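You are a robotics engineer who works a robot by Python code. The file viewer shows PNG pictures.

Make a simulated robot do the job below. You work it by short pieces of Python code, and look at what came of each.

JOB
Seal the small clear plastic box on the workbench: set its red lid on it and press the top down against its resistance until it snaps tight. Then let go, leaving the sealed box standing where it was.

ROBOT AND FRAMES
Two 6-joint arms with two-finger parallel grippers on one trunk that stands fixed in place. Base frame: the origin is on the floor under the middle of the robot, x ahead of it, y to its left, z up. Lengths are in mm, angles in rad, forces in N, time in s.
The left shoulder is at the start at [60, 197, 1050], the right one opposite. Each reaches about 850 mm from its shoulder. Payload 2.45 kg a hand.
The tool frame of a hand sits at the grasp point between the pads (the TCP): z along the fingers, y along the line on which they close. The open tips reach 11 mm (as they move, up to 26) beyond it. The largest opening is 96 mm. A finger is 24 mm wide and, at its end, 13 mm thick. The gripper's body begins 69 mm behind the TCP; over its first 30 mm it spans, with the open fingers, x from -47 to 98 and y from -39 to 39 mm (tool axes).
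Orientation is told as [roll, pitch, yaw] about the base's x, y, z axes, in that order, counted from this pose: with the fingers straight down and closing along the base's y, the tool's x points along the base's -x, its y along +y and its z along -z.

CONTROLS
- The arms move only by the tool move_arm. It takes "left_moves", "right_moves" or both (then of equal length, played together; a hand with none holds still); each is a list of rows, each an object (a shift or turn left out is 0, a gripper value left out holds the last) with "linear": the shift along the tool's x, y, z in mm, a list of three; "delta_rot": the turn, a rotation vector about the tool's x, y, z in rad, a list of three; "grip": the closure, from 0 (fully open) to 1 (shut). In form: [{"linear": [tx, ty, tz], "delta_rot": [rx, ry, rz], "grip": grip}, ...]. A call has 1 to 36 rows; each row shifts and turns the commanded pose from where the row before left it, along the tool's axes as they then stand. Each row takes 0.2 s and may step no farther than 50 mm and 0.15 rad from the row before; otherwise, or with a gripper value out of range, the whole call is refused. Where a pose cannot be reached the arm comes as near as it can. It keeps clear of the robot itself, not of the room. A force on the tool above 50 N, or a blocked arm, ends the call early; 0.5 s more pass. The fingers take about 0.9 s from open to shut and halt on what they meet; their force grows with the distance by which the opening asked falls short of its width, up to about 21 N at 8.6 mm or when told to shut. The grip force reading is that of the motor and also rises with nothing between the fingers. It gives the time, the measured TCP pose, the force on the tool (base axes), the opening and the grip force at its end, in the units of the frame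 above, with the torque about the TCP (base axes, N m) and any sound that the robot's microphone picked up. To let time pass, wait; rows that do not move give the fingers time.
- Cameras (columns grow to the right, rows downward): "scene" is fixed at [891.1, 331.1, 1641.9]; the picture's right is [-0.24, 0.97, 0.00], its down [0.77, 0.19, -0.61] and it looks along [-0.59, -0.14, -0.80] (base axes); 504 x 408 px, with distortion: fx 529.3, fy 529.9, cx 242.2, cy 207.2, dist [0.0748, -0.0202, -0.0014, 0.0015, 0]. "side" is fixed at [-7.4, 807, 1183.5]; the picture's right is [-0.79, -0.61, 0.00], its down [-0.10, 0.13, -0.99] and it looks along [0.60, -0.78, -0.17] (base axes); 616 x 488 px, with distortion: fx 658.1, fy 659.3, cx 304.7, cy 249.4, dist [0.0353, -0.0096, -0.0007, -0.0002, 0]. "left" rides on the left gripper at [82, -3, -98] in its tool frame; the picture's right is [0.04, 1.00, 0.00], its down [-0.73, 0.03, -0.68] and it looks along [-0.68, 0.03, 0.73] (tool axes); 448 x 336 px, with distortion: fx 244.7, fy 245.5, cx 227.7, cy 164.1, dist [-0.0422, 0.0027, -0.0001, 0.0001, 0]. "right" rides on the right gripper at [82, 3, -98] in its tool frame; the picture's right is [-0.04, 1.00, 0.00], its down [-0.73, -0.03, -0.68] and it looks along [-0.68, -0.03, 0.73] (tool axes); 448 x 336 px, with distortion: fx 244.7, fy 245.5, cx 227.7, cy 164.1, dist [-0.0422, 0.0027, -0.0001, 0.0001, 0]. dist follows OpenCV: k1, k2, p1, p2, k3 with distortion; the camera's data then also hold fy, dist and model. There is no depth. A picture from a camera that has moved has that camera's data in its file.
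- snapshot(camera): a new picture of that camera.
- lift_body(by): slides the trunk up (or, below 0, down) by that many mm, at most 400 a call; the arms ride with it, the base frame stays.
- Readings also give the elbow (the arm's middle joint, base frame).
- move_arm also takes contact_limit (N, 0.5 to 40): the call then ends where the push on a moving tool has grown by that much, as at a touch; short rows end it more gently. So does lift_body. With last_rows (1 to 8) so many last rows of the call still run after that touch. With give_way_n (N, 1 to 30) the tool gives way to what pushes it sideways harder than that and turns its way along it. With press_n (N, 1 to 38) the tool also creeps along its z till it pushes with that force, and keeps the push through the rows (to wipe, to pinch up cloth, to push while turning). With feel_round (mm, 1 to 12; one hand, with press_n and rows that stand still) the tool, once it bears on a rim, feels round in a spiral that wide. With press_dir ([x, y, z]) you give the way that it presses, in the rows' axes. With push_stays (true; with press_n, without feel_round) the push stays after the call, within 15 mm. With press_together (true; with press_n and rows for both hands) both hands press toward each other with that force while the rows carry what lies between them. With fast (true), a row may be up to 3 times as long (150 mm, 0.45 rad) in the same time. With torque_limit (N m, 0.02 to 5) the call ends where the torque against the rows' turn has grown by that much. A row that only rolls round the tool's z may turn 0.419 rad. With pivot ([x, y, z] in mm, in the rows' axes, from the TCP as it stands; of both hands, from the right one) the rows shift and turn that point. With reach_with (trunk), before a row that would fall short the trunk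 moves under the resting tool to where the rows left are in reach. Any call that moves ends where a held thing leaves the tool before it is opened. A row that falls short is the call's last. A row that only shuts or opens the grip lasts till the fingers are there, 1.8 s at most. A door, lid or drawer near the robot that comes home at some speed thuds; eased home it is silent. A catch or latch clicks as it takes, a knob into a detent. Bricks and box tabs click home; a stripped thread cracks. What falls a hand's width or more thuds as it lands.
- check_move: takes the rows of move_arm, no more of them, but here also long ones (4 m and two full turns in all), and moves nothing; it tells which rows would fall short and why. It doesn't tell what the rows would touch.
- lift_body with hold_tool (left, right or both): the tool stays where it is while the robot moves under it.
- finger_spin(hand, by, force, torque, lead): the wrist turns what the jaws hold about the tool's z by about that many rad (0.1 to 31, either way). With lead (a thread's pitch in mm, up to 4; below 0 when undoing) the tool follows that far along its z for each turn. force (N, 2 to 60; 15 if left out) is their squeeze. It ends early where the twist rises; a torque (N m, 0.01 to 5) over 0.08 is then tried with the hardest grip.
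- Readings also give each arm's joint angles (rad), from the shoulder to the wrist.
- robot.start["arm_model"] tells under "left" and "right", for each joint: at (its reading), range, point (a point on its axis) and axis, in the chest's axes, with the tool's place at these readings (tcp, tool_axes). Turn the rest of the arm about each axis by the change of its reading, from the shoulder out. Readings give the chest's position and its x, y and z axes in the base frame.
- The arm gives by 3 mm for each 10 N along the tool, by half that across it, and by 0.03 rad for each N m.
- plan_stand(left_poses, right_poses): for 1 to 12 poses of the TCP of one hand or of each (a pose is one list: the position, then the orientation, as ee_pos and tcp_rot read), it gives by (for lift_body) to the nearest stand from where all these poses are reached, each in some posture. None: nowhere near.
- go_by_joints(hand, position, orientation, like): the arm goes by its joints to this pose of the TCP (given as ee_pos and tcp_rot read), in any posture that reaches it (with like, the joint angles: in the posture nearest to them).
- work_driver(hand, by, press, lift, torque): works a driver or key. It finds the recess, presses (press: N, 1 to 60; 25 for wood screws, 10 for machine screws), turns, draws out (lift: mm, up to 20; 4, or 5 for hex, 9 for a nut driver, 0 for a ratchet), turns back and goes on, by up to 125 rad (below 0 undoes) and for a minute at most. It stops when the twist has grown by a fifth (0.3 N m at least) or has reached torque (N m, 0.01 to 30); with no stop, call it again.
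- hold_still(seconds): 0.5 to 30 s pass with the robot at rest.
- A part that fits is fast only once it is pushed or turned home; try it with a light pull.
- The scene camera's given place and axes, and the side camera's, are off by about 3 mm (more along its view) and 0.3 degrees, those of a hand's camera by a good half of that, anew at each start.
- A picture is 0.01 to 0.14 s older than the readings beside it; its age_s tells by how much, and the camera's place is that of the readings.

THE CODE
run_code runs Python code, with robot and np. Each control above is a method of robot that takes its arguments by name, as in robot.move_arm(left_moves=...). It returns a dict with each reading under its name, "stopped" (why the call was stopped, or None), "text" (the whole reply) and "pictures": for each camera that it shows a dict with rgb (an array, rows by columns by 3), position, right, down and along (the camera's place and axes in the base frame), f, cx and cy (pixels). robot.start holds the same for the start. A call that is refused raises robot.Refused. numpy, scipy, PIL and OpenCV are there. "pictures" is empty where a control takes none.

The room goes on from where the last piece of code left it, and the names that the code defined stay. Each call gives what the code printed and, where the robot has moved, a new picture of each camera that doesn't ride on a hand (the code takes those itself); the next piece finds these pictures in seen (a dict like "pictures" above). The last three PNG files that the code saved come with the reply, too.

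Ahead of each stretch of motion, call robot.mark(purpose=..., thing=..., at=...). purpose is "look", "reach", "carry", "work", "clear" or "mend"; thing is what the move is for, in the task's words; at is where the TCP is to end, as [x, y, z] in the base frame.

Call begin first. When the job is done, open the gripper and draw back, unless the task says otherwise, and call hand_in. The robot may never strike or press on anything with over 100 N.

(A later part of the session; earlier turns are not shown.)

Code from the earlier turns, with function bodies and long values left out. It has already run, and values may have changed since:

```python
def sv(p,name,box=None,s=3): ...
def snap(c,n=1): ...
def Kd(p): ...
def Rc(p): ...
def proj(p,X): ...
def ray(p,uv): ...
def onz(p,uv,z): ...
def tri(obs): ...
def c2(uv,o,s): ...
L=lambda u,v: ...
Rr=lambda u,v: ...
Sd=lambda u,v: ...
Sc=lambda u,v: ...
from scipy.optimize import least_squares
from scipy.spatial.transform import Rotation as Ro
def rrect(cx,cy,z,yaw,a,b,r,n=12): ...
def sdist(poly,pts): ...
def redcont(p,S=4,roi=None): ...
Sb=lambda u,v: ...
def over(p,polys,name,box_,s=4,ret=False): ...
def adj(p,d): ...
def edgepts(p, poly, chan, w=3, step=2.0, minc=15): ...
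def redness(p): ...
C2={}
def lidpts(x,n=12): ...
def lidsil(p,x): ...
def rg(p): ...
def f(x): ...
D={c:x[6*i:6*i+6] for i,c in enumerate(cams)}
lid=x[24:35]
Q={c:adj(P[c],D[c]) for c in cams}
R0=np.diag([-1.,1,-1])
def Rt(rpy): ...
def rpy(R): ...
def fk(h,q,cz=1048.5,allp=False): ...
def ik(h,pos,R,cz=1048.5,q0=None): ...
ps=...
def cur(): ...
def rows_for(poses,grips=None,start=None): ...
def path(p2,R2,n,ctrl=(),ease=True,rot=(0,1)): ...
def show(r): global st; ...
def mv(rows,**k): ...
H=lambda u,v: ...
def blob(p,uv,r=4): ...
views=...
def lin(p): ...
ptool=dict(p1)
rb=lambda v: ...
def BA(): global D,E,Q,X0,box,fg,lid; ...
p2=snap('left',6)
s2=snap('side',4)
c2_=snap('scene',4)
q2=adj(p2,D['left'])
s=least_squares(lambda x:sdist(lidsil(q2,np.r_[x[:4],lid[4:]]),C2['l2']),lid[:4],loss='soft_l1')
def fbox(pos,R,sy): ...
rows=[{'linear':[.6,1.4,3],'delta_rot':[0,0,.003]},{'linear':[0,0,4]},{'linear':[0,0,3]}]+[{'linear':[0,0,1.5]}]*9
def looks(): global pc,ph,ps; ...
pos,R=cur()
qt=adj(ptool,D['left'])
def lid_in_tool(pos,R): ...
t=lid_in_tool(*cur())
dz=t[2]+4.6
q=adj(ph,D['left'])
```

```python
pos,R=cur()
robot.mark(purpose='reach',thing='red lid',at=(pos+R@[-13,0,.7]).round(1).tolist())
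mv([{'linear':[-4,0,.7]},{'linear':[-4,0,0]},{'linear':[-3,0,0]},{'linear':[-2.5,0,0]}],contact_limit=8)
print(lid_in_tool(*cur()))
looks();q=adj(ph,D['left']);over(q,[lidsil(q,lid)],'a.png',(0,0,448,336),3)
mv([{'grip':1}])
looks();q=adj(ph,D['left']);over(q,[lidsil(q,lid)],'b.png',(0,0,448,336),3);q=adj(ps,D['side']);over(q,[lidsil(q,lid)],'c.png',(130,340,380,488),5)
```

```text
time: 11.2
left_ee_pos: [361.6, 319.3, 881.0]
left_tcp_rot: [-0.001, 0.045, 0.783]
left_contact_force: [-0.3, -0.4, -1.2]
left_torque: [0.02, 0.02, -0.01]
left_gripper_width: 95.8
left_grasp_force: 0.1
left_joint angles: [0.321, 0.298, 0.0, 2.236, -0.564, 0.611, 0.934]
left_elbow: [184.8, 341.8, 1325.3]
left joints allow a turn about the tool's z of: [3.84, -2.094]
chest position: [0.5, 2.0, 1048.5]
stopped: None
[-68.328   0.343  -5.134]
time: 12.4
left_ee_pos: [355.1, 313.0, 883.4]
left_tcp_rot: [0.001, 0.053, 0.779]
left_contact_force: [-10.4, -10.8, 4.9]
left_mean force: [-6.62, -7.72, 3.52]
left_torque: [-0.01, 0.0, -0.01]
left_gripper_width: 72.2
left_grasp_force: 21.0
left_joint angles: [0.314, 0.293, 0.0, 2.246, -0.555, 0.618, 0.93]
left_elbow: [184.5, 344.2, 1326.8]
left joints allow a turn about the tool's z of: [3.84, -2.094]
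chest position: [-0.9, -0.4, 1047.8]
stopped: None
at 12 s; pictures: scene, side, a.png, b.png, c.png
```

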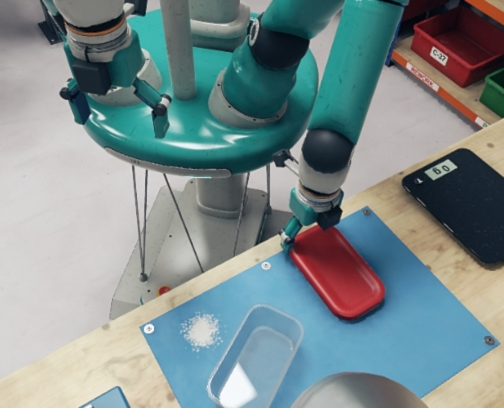

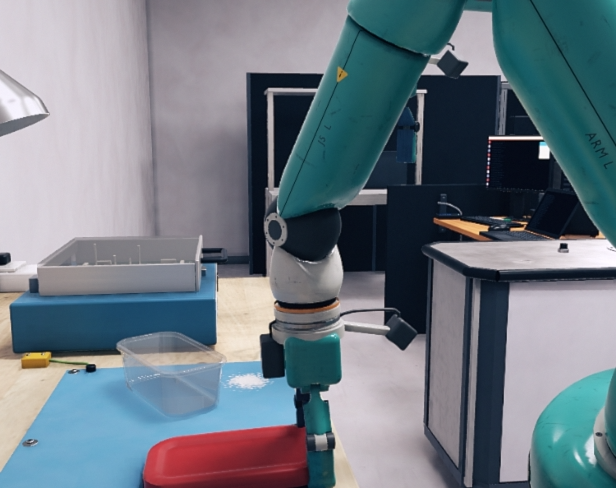

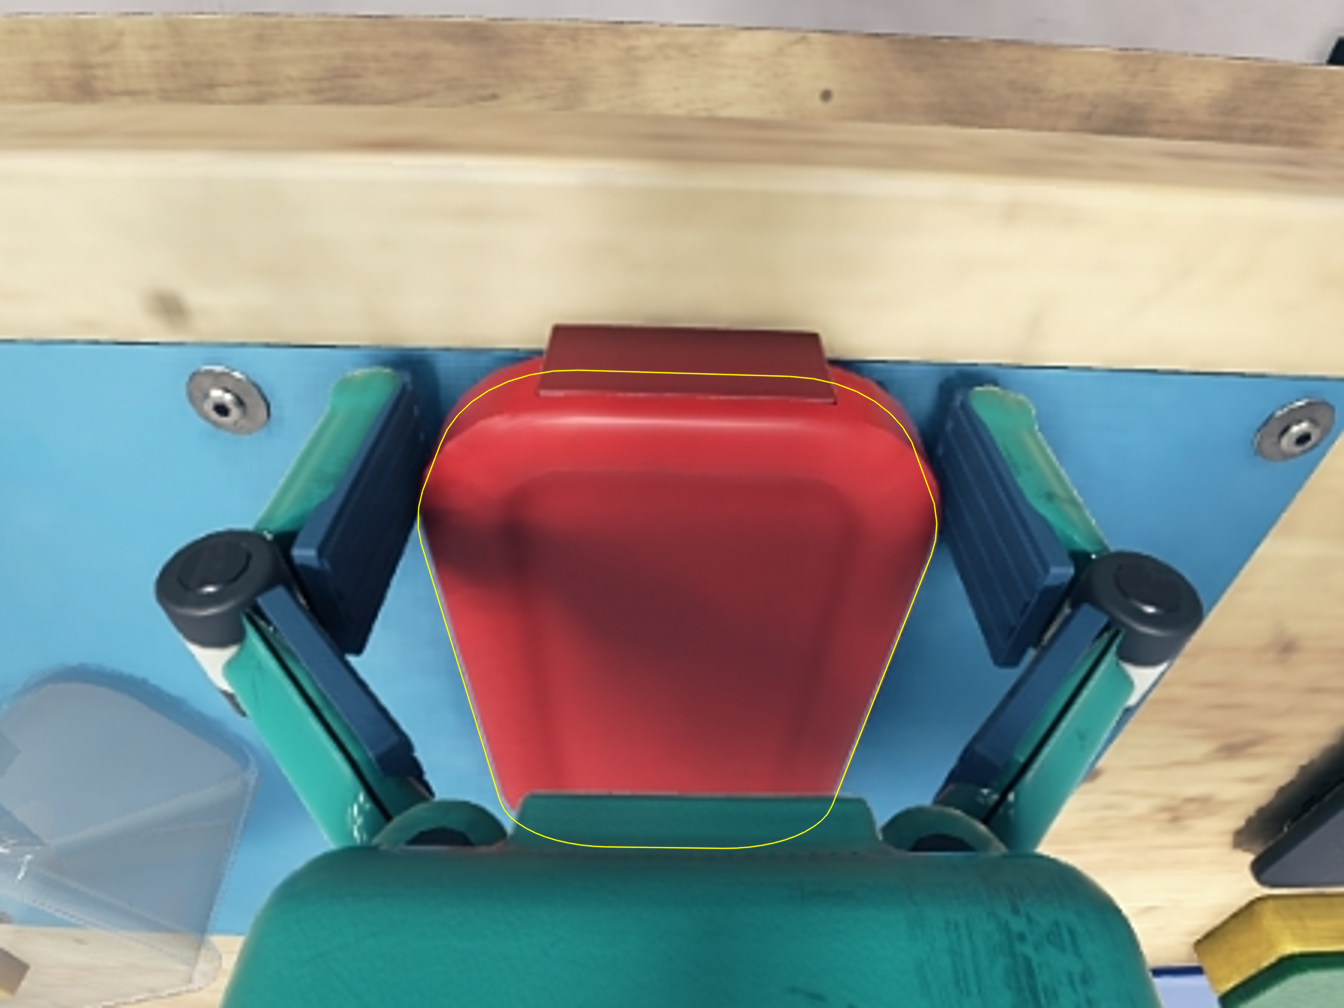

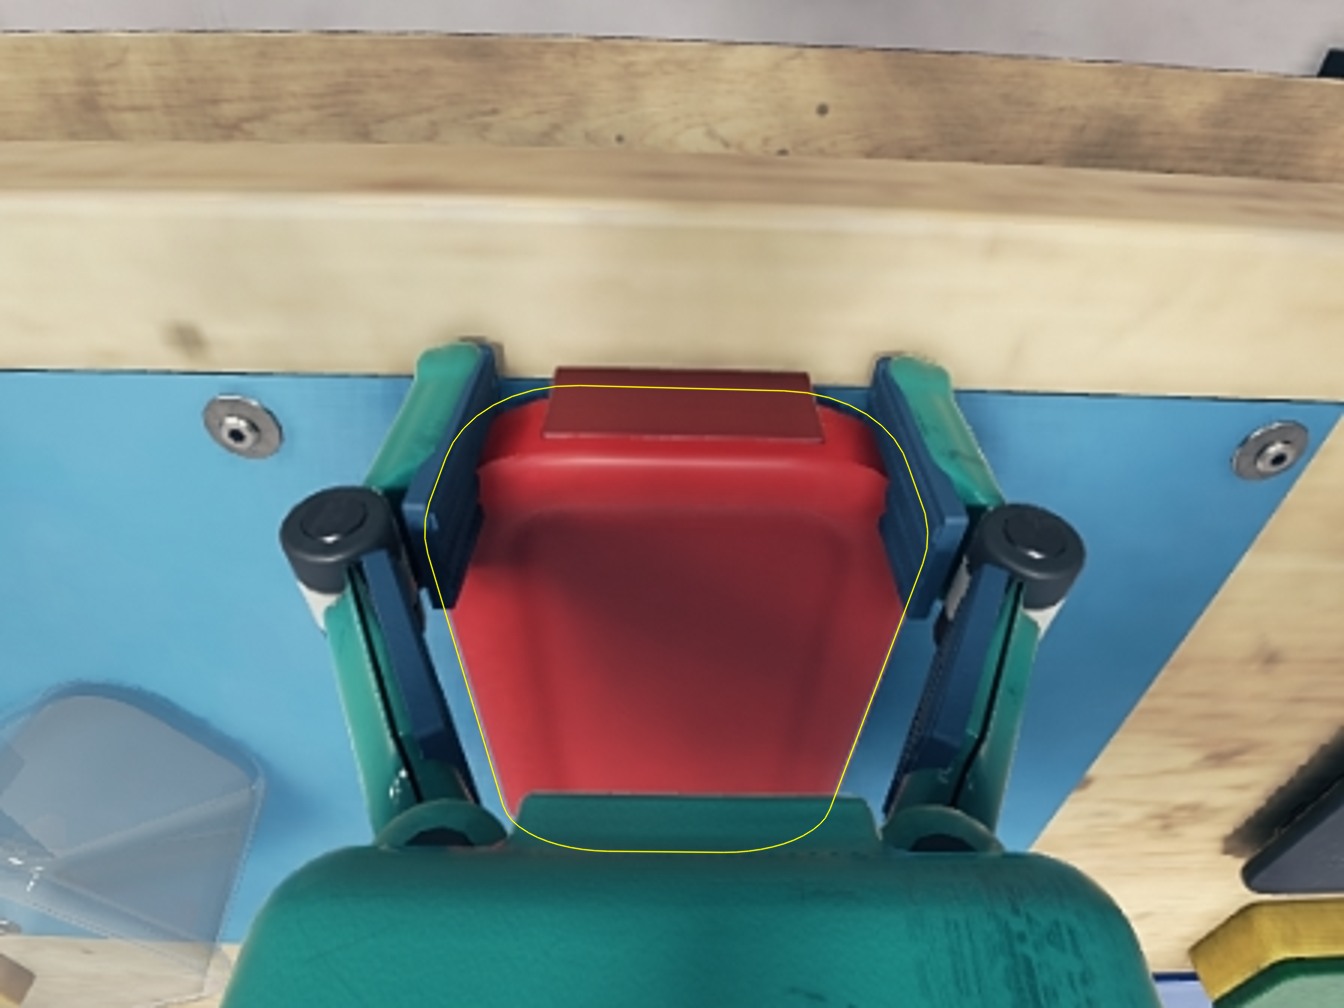

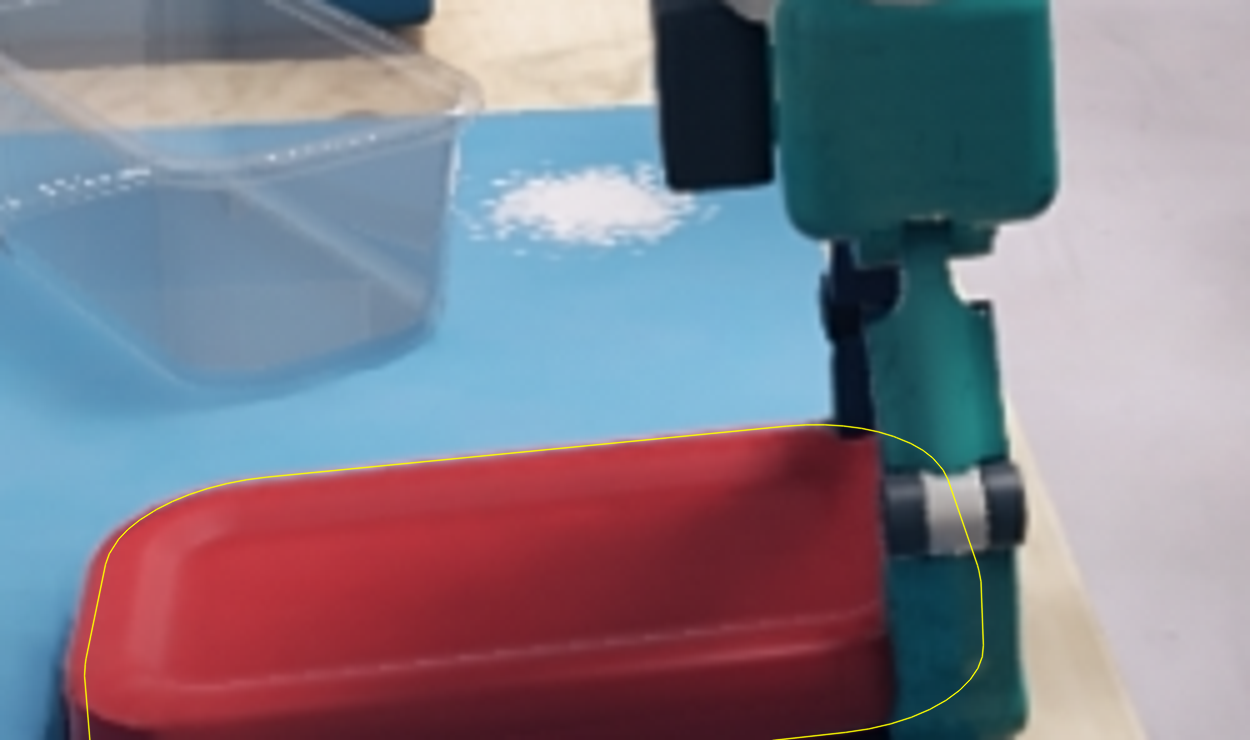

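```python
def fitlid(ims,x0,free=(0,1,3),w=3,masks=None):
    x0=x0.copy();free=list(free)
    for it in range(3):
        ed=[edgepts(q,lidsil(q,x0),rg(q),w=w+(2-it)*1.5,minc=45,step=3) for q in ims]
        if masks: ed=[e[m(e)] if m else e for e,m in zip(ed,masks)]
        def f(v):
            x=x0.copy();x[free]=v
            return np.concatenate([sdist(lidsil(q,x),e) for q,e in zip(ims,ed) if len(e)])
        s=least_squares(f,x0[free],loss='cauchy',f_scale=.5 if it else 2,x_scale='jac');x0[free]=s.x
    return x0,np.median(abs(s.fun)),[len(e) for e in ed]
l1_=fitlid([adj(pc,D['scene']),adj(ps,D['side'])],lid);print(l1_);pos,R=cur();print(R.T@(l1_[0][:3]-pos))
robot.mark(purpose='mend',thing='red lid',at=[361.6,319.3,881])
mv([{'grip':0}])
looks();l2_=fitlid([adj(pc,D['scene']),adj(ps,D['side'])],l1_[0]);print(l2_);pos,R=cur();print(R.T@(l2_[0][:3]-pos))
q=adj(ph,D['left']);l3_=fitlid([q],l2_[0],masks=[lambda e:(e[:,1]<260)&(e[:,1]>150)]);print(l3_,R.T@(l3_[0][:3]-pos))
over(q,[lidsil(q,l2_[0])],'b.png',(0,0,448,336),3);q=adj(ps,D['side']);over(q,[lidsil(q,l2_[0])],'c.png',(130,340,380,488),5)
```

```text
(array([411.69 , 370.051, 883.055,   0.794,  83.997,  48.661,  30.113,  15.959,   2.95 ,  -0.   ,   0.044]), np.float64(0.17937539443605985), [90, 69])
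[-80.258   0.844  -3.911]
time: 14.3
left_ee_pos: [355.4, 313.6, 883.0]
left_tcp_rot: [-0.004, 0.056, 0.778]
left_contact_force: [0.4, 0.4, -0.1]
left_mean force: [-1.61, -2.26, 1.95]
left_torque: [0.04, 0.01, -0.01]
left_gripper_width: 96.2
left_grasp_force: 0.1
left_joint angles: [0.316, 0.284, 0.0, 2.257, -0.55, 0.611, 0.925]
left_elbow: [181.3, 339.1, 1330.2]
left joints allow a turn about the tool's z of: [3.84, -1.92]
chest position: [0.7, 0.7, 1047.7]
stopped: None
(array([411.827, 369.312, 883.055,   0.788,  83.997,  48.661,  30.113,  15.959,   2.95 ,  -0.   ,   0.044]), np.float64(0.18717559895846597), [91, 70])
[-79.169   0.063  -4.493]
(array([411.333, 369.599, 883.055,   0.782,  83.997,  48.661,  30.113,  15.959,   2.95 ,  -0.   ,   0.044]), np.float64(0.23685461756718995), [76]) [-79.018   0.614  -4.487]
at 14 s; pictures: scene, side, b.png, c.png
```

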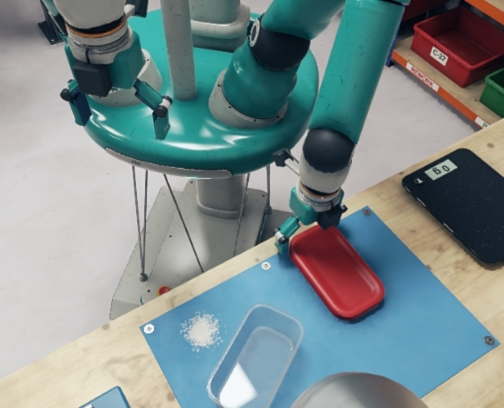

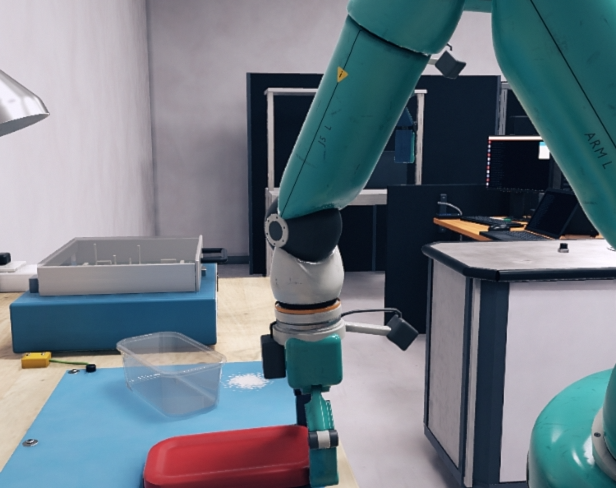

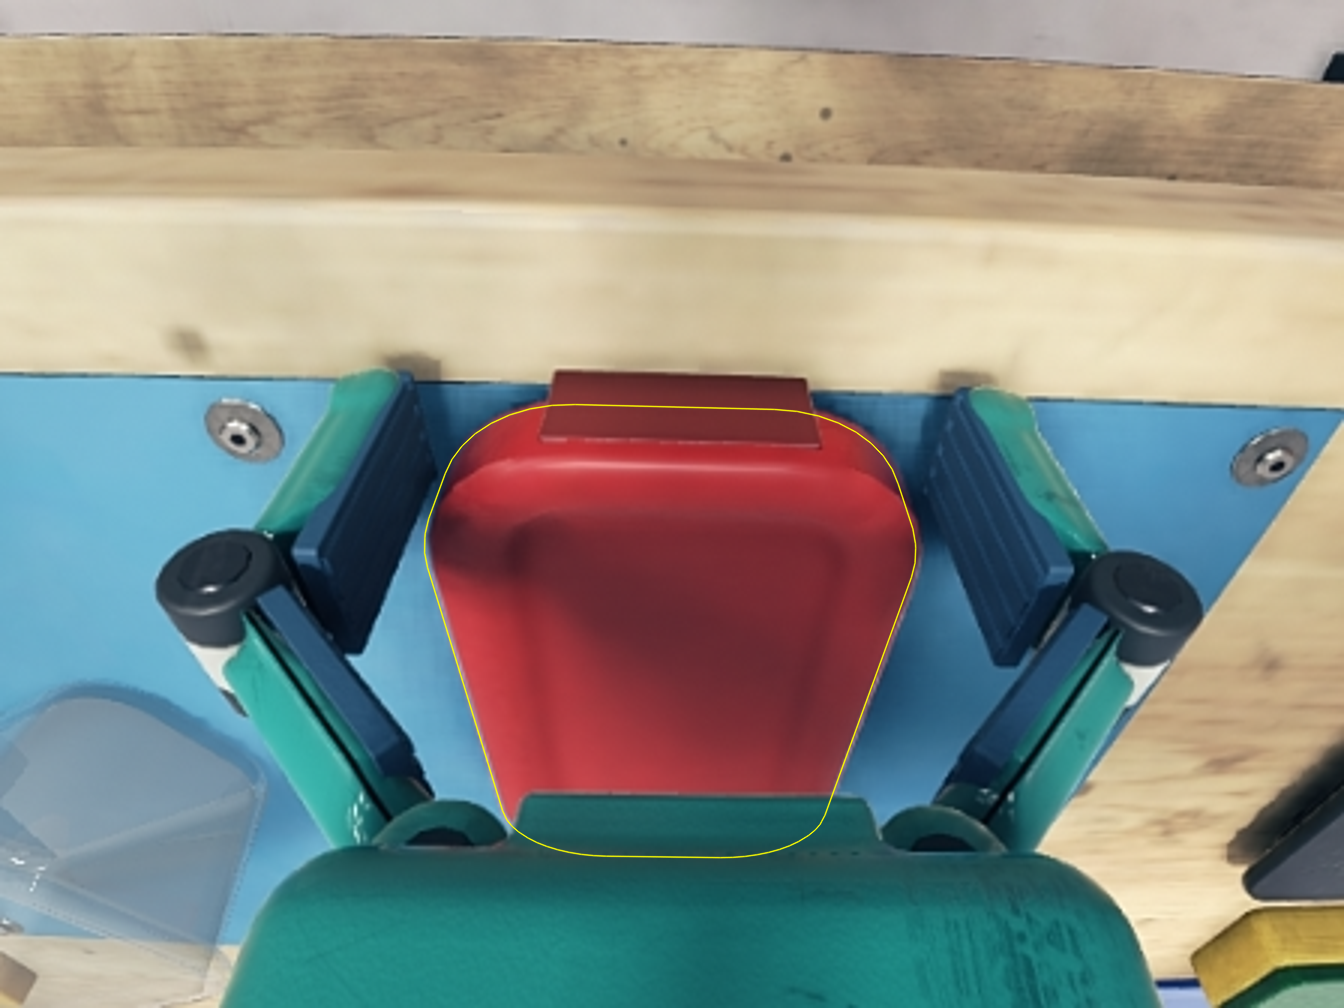

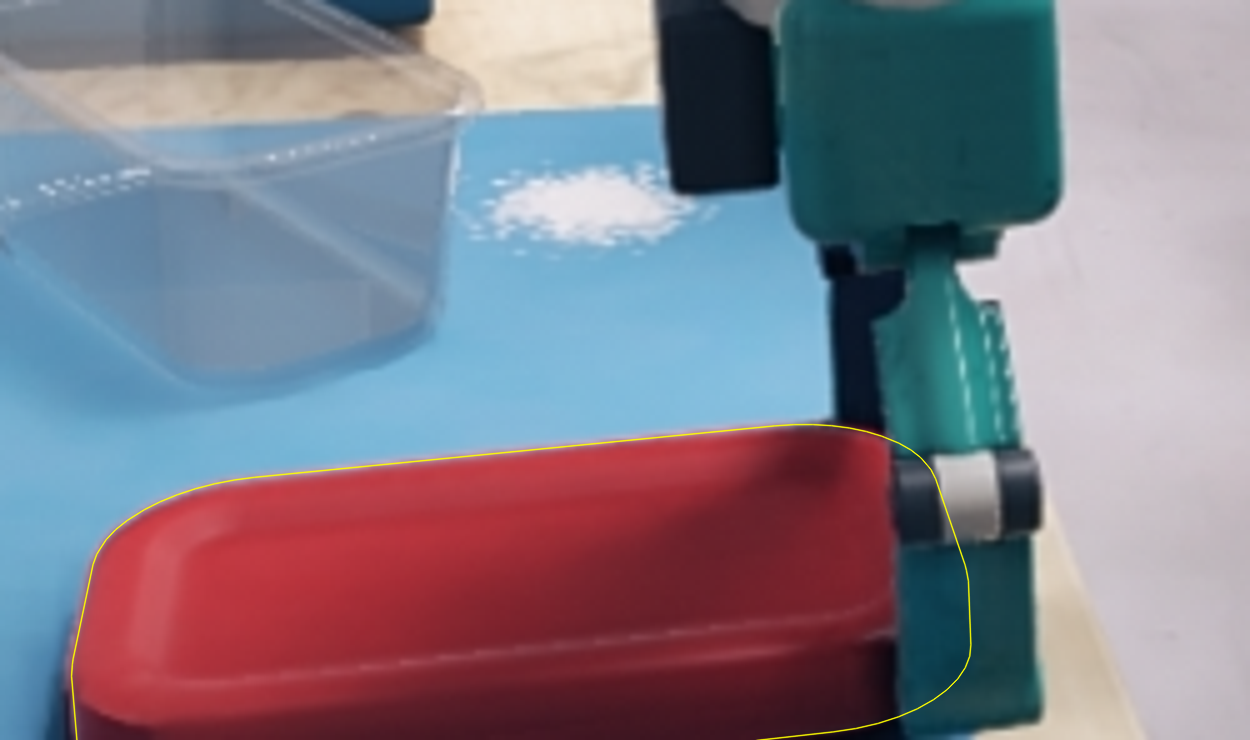

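```python
lidB=l3_[0].copy();lidB[3]=.785
RL=Ro.from_euler('xyz',[0,.044,.785]).as_matrix()
def lp(u,v,w=-5): return lidB[:3]+RL@[u,v,w]
Ry=lambda a: RL@Ro.from_euler('z',a).as_matrix()@R0
poses=[(lp(-76,-1.5),Ry(.025)),(lp(-73,-2.2),Ry(.05)),(lp(-70,-2.2),Ry(.05))]+[(lp(u,-2.2),Ry(.05)) for u in np.arange(-68,-45,1.5)]
robot.mark(purpose='mend',thing='red lid',at=lp(-45,0).round(1).tolist())
mv(rows_for(poses),contact_limit=25)
def state(x0,free=(0,1,3),sb=(130,340,380,488)):
    looks();l=fitlid([adj(pc,D['scene']),adj(ps,D['side'])],x0,free);print(l);pos,R=cur();print('lid in tool',R.T@(l[0][:3]-pos))
    q=adj(ph,D['left']);over(q,[lidsil(q,l[0])],'b.png',(0,0,448,336),3);q=adj(ps,D['side']);over(q,[lidsil(q,l[0])],'c.png',sb,5)
    return l[0]
lc=state(lidB)
```

```text
time: 16.9
left_ee_pos: [367.9, 322.9, 880.6]
left_tcp_rot: [0.01, 0.041, 0.859]
left_contact_force: [-3.3, -5.3, 0.9]
left_torque: [0.0, 0.03, 0.22]
left_gripper_width: 96.4
left_grasp_force: 0.4
left_joint angles: [0.323, 0.318, 0.0, 2.204, -0.565, 0.625, 1.004]
left_elbow: [191.6, 343.5, 1324.6]
left joints allow a turn about the tool's z of: [4.014, -1.92]
chest position: [0.5, -1.0, 1047.4]
stopped in row 10 (left hand): the force on the tool changed by as much as was asked; the commanded pose now lies on the row's line, as far along as the tool got
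stopped: stopped in row 10 (left hand): the force on the tool changed by as much as was asked; the commanded pose now lies on the row's line, as far along as the tool got
(array([412.247, 369.063, 883.055,   0.774,  83.997,  48.661,  30.113,  15.959,   2.95 ,  -0.   ,   0.044]), np.float64(0.18190563723231898), [72, 65])
lid in tool [-63.767  -3.374  -5.107]
at 17 s; pictures: scene, side, b.png, c.png
```

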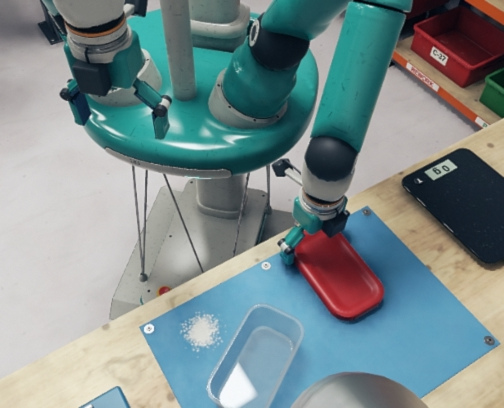

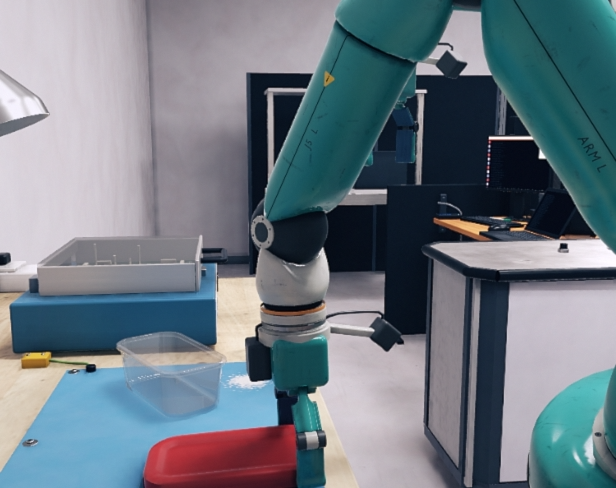

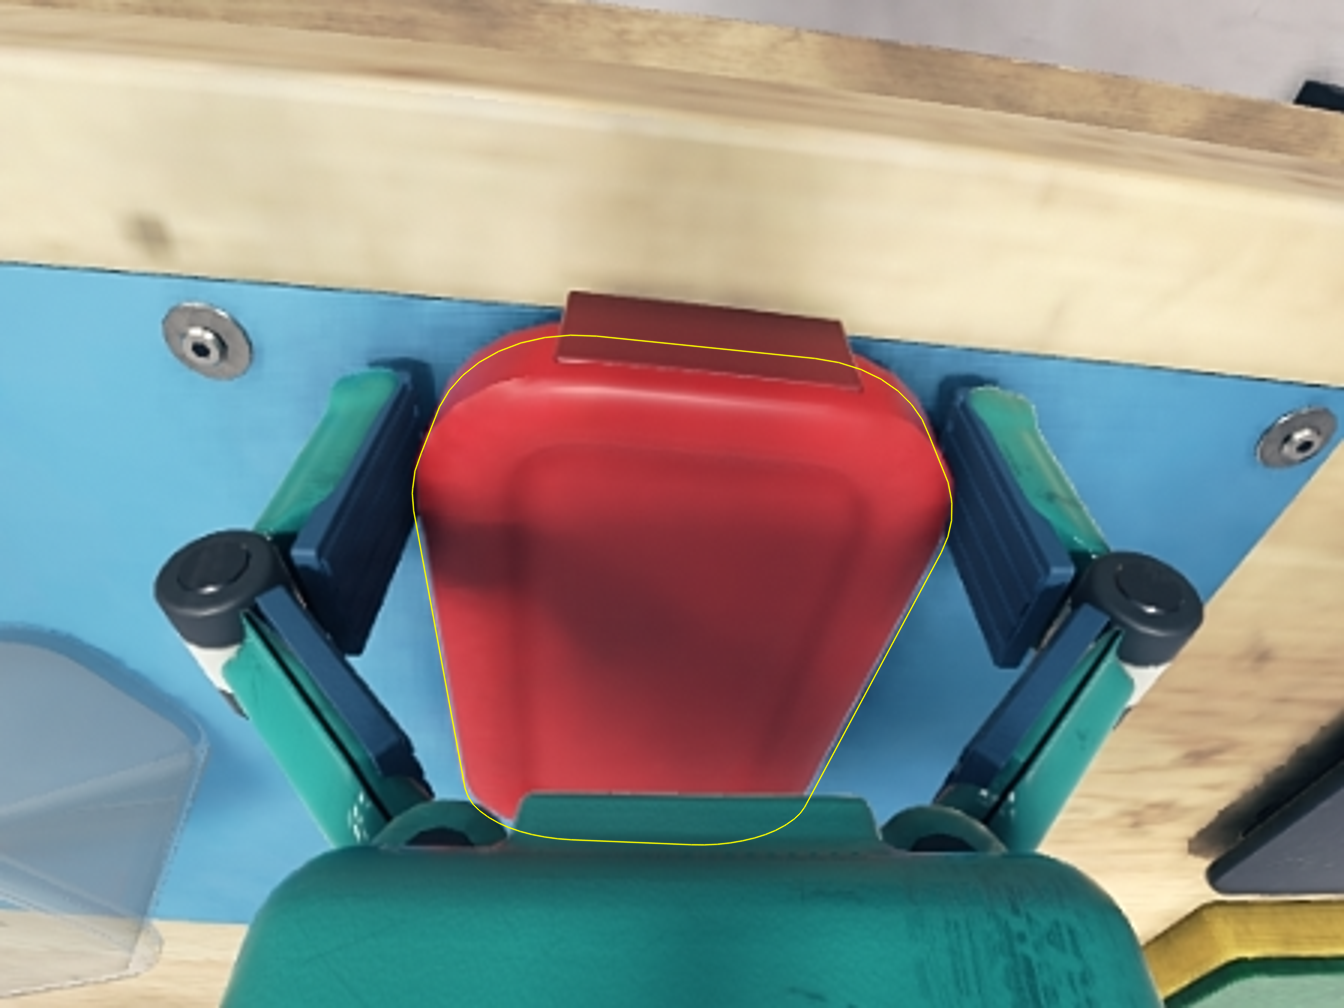

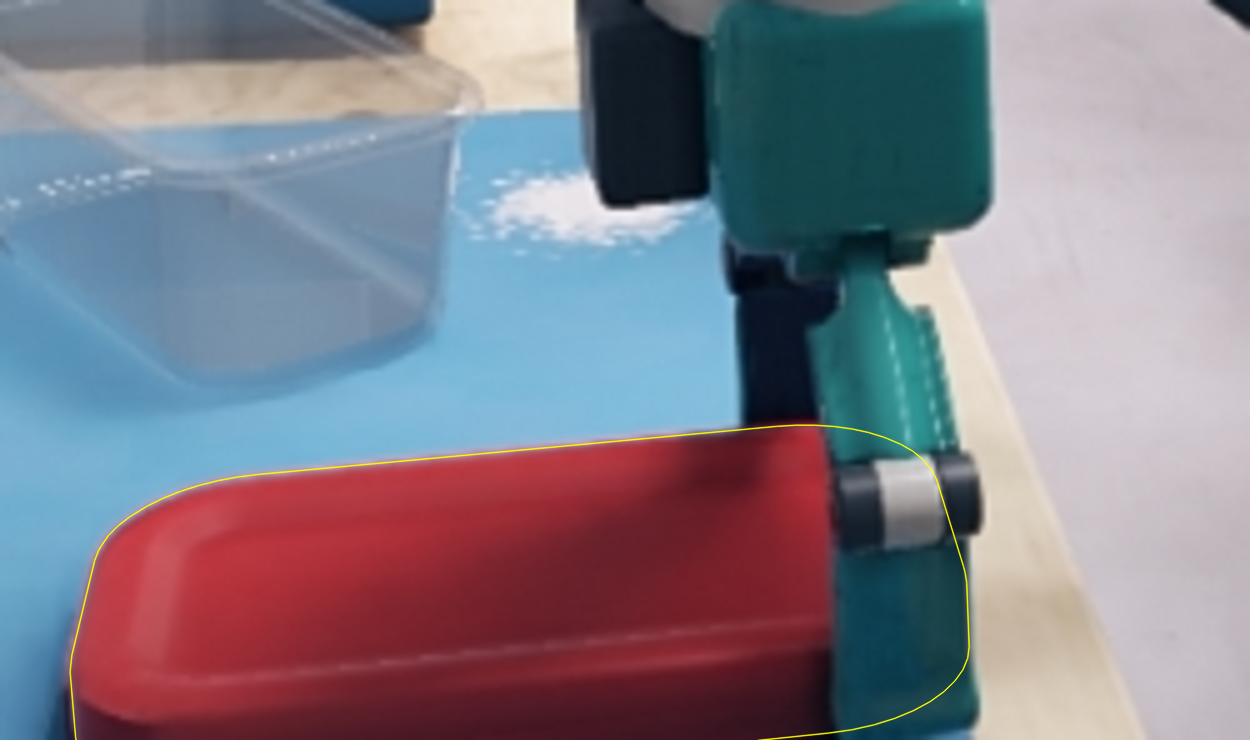

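```python
def camat(pos,R):
    q=dict(qt);q['position']=pos+R@qt['position']
    for k in ['right','down','along']:q[k]=R@qt[k]
    return q
def lidR(l): return Ro.from_euler('xyz',[l[9],l[10],l[3]]).as_matrix()
q=adj(ph,D['left']);l4_=fitlid([q],lc,masks=[lambda e:(e[:,1]<260)&(e[:,1]>170)]);print(l4_)
lc2=lc.copy();lc2[:2]+=RL[:2,1]*.5
obs=[(camat(*cur()),lc2,[H(569,291),H(841,321),H(557,359),H(859,386)]),
(camat(np.array([355.4,313.6,883.0]),Rt([-.004,.056,.778])),l3_[0],[H(554,371),H(806,379),H(541,439),H(820,445)]),
(camat(np.array([352.1,310.1,882.7]),Rt([-.001,.044,.782])),lid,[H(558,381),H(807,388),H(547,450),H(820,457)]),
(Q['l1'],lid,[c2(u,(160,10),6) for u in [(243,52),(604,72),(233,103),(614,121)]])]
def tabc(x): return np.array([[x[0],x[4]-x[1],x[2]],[x[0],x[4]+x[1],x[2]],[x[0],x[4]-x[1],x[3]],[x[0],x[4]+x[1],x[3]]])
def f(x):
    r=[(proj(q,l[:3]+tabc(x)@lidR(l).T)-np.array(uv)).ravel() for q,l,uv in obs]
    return np.concatenate(r)
s=least_squares(f,[-87,25,-25,-10,0]);print(s.x,s.fun.reshape(4,-1).round(1));tab=s.x
print(lid[:3]+tabc(tab)@lidR(lid).T)
for uv,y in [((488,343),-36.3),((878,357),36.3)]:
    v=ray(qt,H(*uv))[0];print(qt['position']+v*(12-qt['position'][0])/v[0])
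T=lid[:3]+tabc(tab)[[0,1,3,2]]@lidR(lid).T
over(Q['side'],[proj(Q['side'],T)],'a.png',(280,415,350,488),12)
sv(ph,'b.png',(160,80,310,160),9)
```

```text
(array([389.945, 347.18 , 883.055,   0.771,  83.997,  48.661,  30.113,  15.959,   2.95 ,  -0.   ,   0.044]), np.float64(0.1903929681798627), [61])
[-84.275  24.35  -26.161  -5.203  -0.539] [[ 0.9  0.8 -0.4  0.5  0.2 -0.2  0.8  1. ]
 [ 1.7 -0.4  0.8 -0.5  0.9 -0.9  1.1 -0.2]
 [-0.3  0.1 -0.9  0.1 -1.7 -0.1 -0.4 -0.1]
 [-0.7  0.1 -1.3  0.1 -1.5 -0.5 -0.4  0. ]]
[[367.239 289.877 860.587]
 [332.769 324.278 860.583]
 [367.882 290.524 881.525]
 [333.412 324.925 881.521]]
[ 12.    -36.788  20.264]
[12.    35.982 19.817]
at 17 s; pictures: a.png, b.png
```

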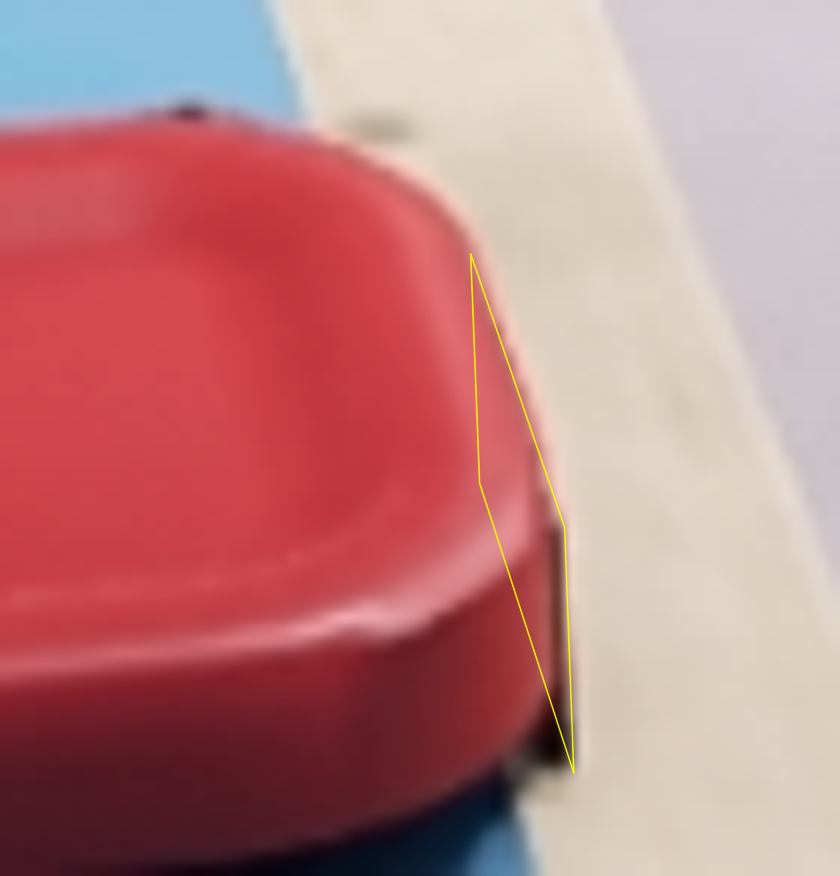

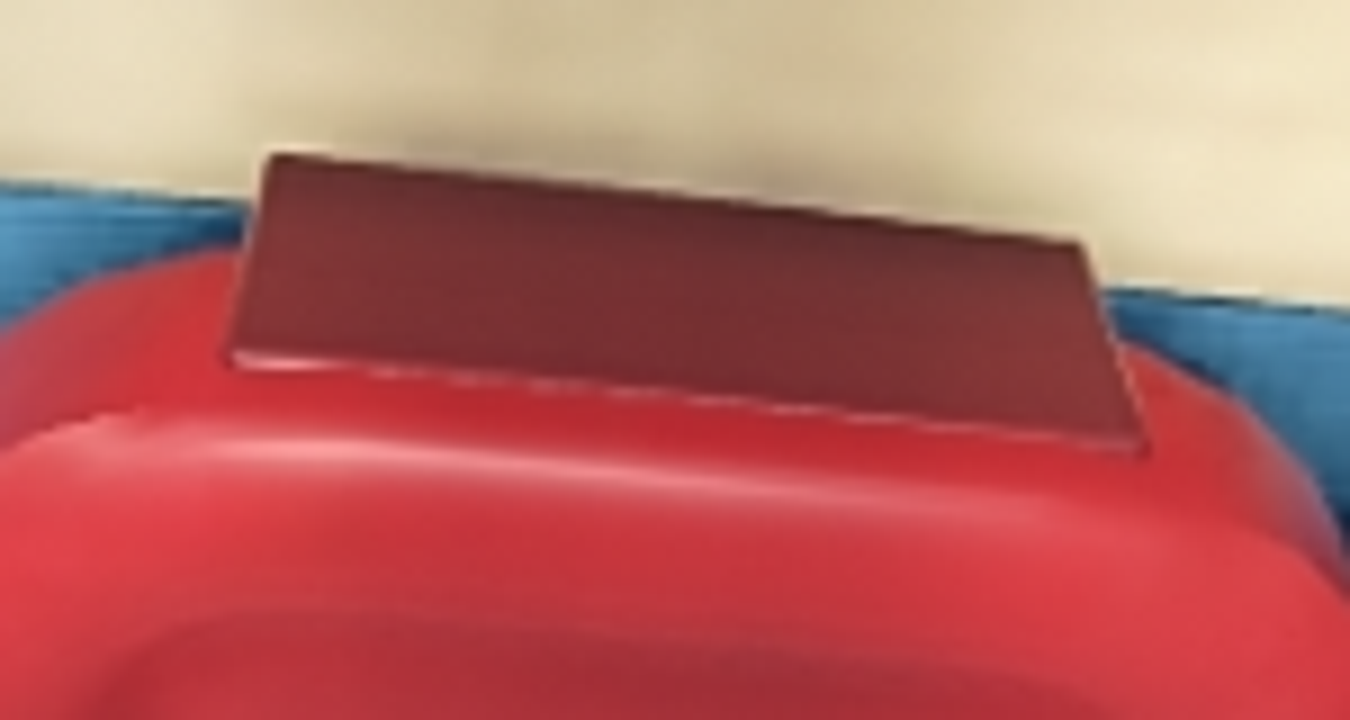

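```python
lidB=lc2.copy();lidB[3]=.776;RL=lidR(lidB)
poses=[(lp(-70,-1.5,-4),Ry(.05)),(lp(-80,-.8,-1),Ry(.02)),(lp(-89,-.5,2.5),Ry(0)),(lp(-92.3,-.5,3.4),Ry(0)),(lp(-92.3,-.5,3.4),Ry(0))]
robot.mark(purpose='reach',thing='red lid',at=poses[-1][0].round(1).tolist())
mv(rows_for(poses,[0,0,.1,.28,.4]))
def tabpoly(q,l): return proj(q,l[:3]+tabc(tab)[[0,1,3,2]]@lidR(l).T)
lc=state(lidB)
q=adj(ph,D['left']);over(q,[lidsil(q,lc),tabpoly(q,lc)],'b.png',(120,60,340,240),6)
```

```text
time: 18.4
left_ee_pos: [349.2, 306.6, 889.7]
left_tcp_rot: [-0.003, 0.031, 0.759]
left_contact_force: [-0.5, -0.5, -1.0]
left_torque: [-0.03, 0.0, 0.0]
left_gripper_width: 57.8
left_grasp_force: 0.0
left_joint angles: [0.286, 0.248, 0.0, 2.302, -0.588, 0.599, 0.969]
left_elbow: [173.3, 334.9, 1333.7]
left joints allow a turn about the tool's z of: [3.84, -1.92]
chest position: [1.1, -0.7, 1048.2]
stopped: None
(array([412.56 , 366.341, 883.055,   0.725,  83.997,  48.661,  30.113,  15.959,   2.95 ,  -0.   ,   0.044]), np.float64(0.16171778283050234), [95, 76])
lid in tool [-87.247  -0.249   3.944]
at 18 s; pictures: scene, side, c.png, b.png
```

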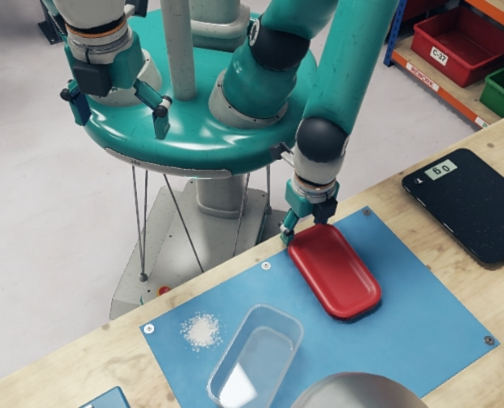

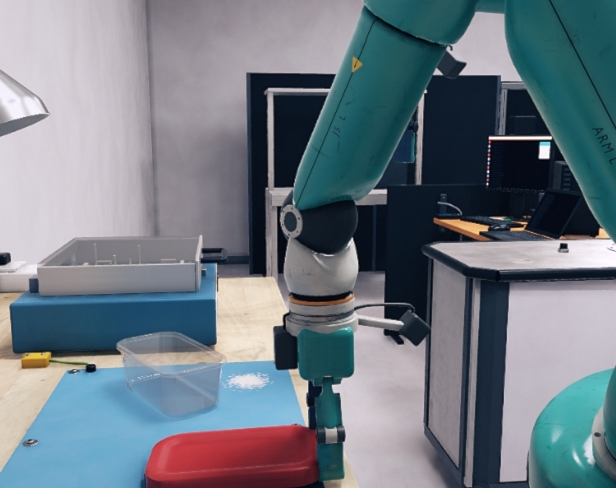

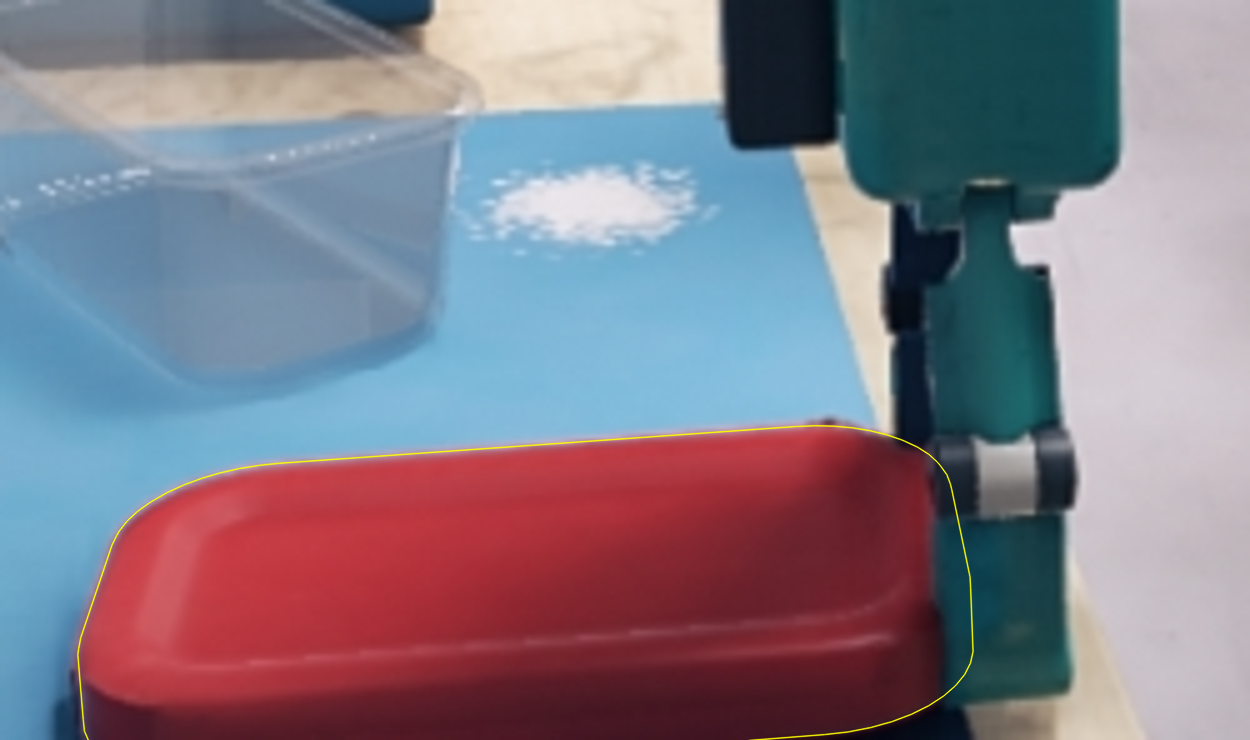

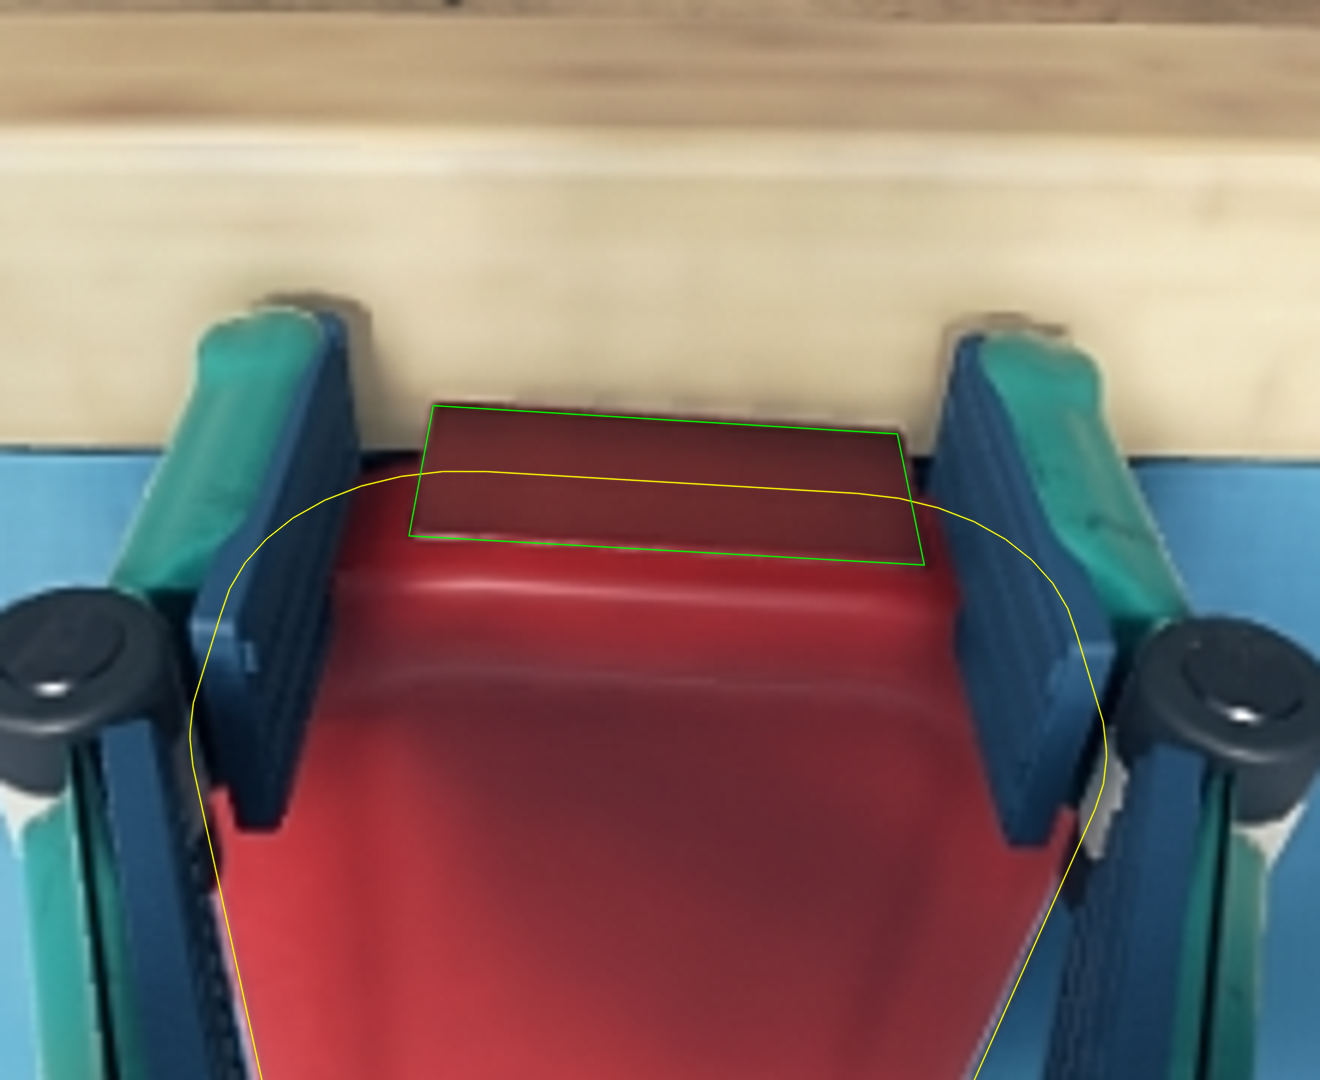

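```python
lidB=lc.copy();RL=lidR(lidB)
poses=[(lp(-91.5,-.5,3.6),Ry(0))]*3
robot.mark(purpose='reach',thing='red lid',at=poses[-1][0].round(1).tolist())
mv(rows_for(poses,[.4,.4,1]))
lc=state(lidB)
q=adj(ph,D['left']);over(q,[lidsil(q,lc),tabpoly(q,lc)],'b.png',(120,60,340,240),6)
```

```text
time: 20.0
left_ee_pos: [344.2, 305.3, 891.0]
left_tcp_rot: [-0.008, 0.046, 0.724]
left_contact_force: [0.0, 0.8, 0.4]
left_mean force: [-0.15, 0.27, 0.55]
left_torque: [-0.01, -0.02, 0.02]
left_gripper_width: 50.2
left_grasp_force: 21.3
left_joint angles: [0.291, 0.239, 0.0, 2.311, -0.569, 0.604, 0.911]
left_elbow: [169.3, 337.4, 1335.3]
left joints allow a turn about the tool's z of: [3.84, -2.094]
chest position: [1.1, -0.8, 1048.2]
stopped: None
(array([412.534, 366.189, 883.055,   0.728,  83.997,  48.661,  30.113,  15.959,   2.95 ,  -0.   ,   0.044]), np.float64(0.14329719923004886), [95, 85])
lid in tool [-91.794   0.382   3.725]
at 20 s; pictures: scene, side, c.png, b.png
```

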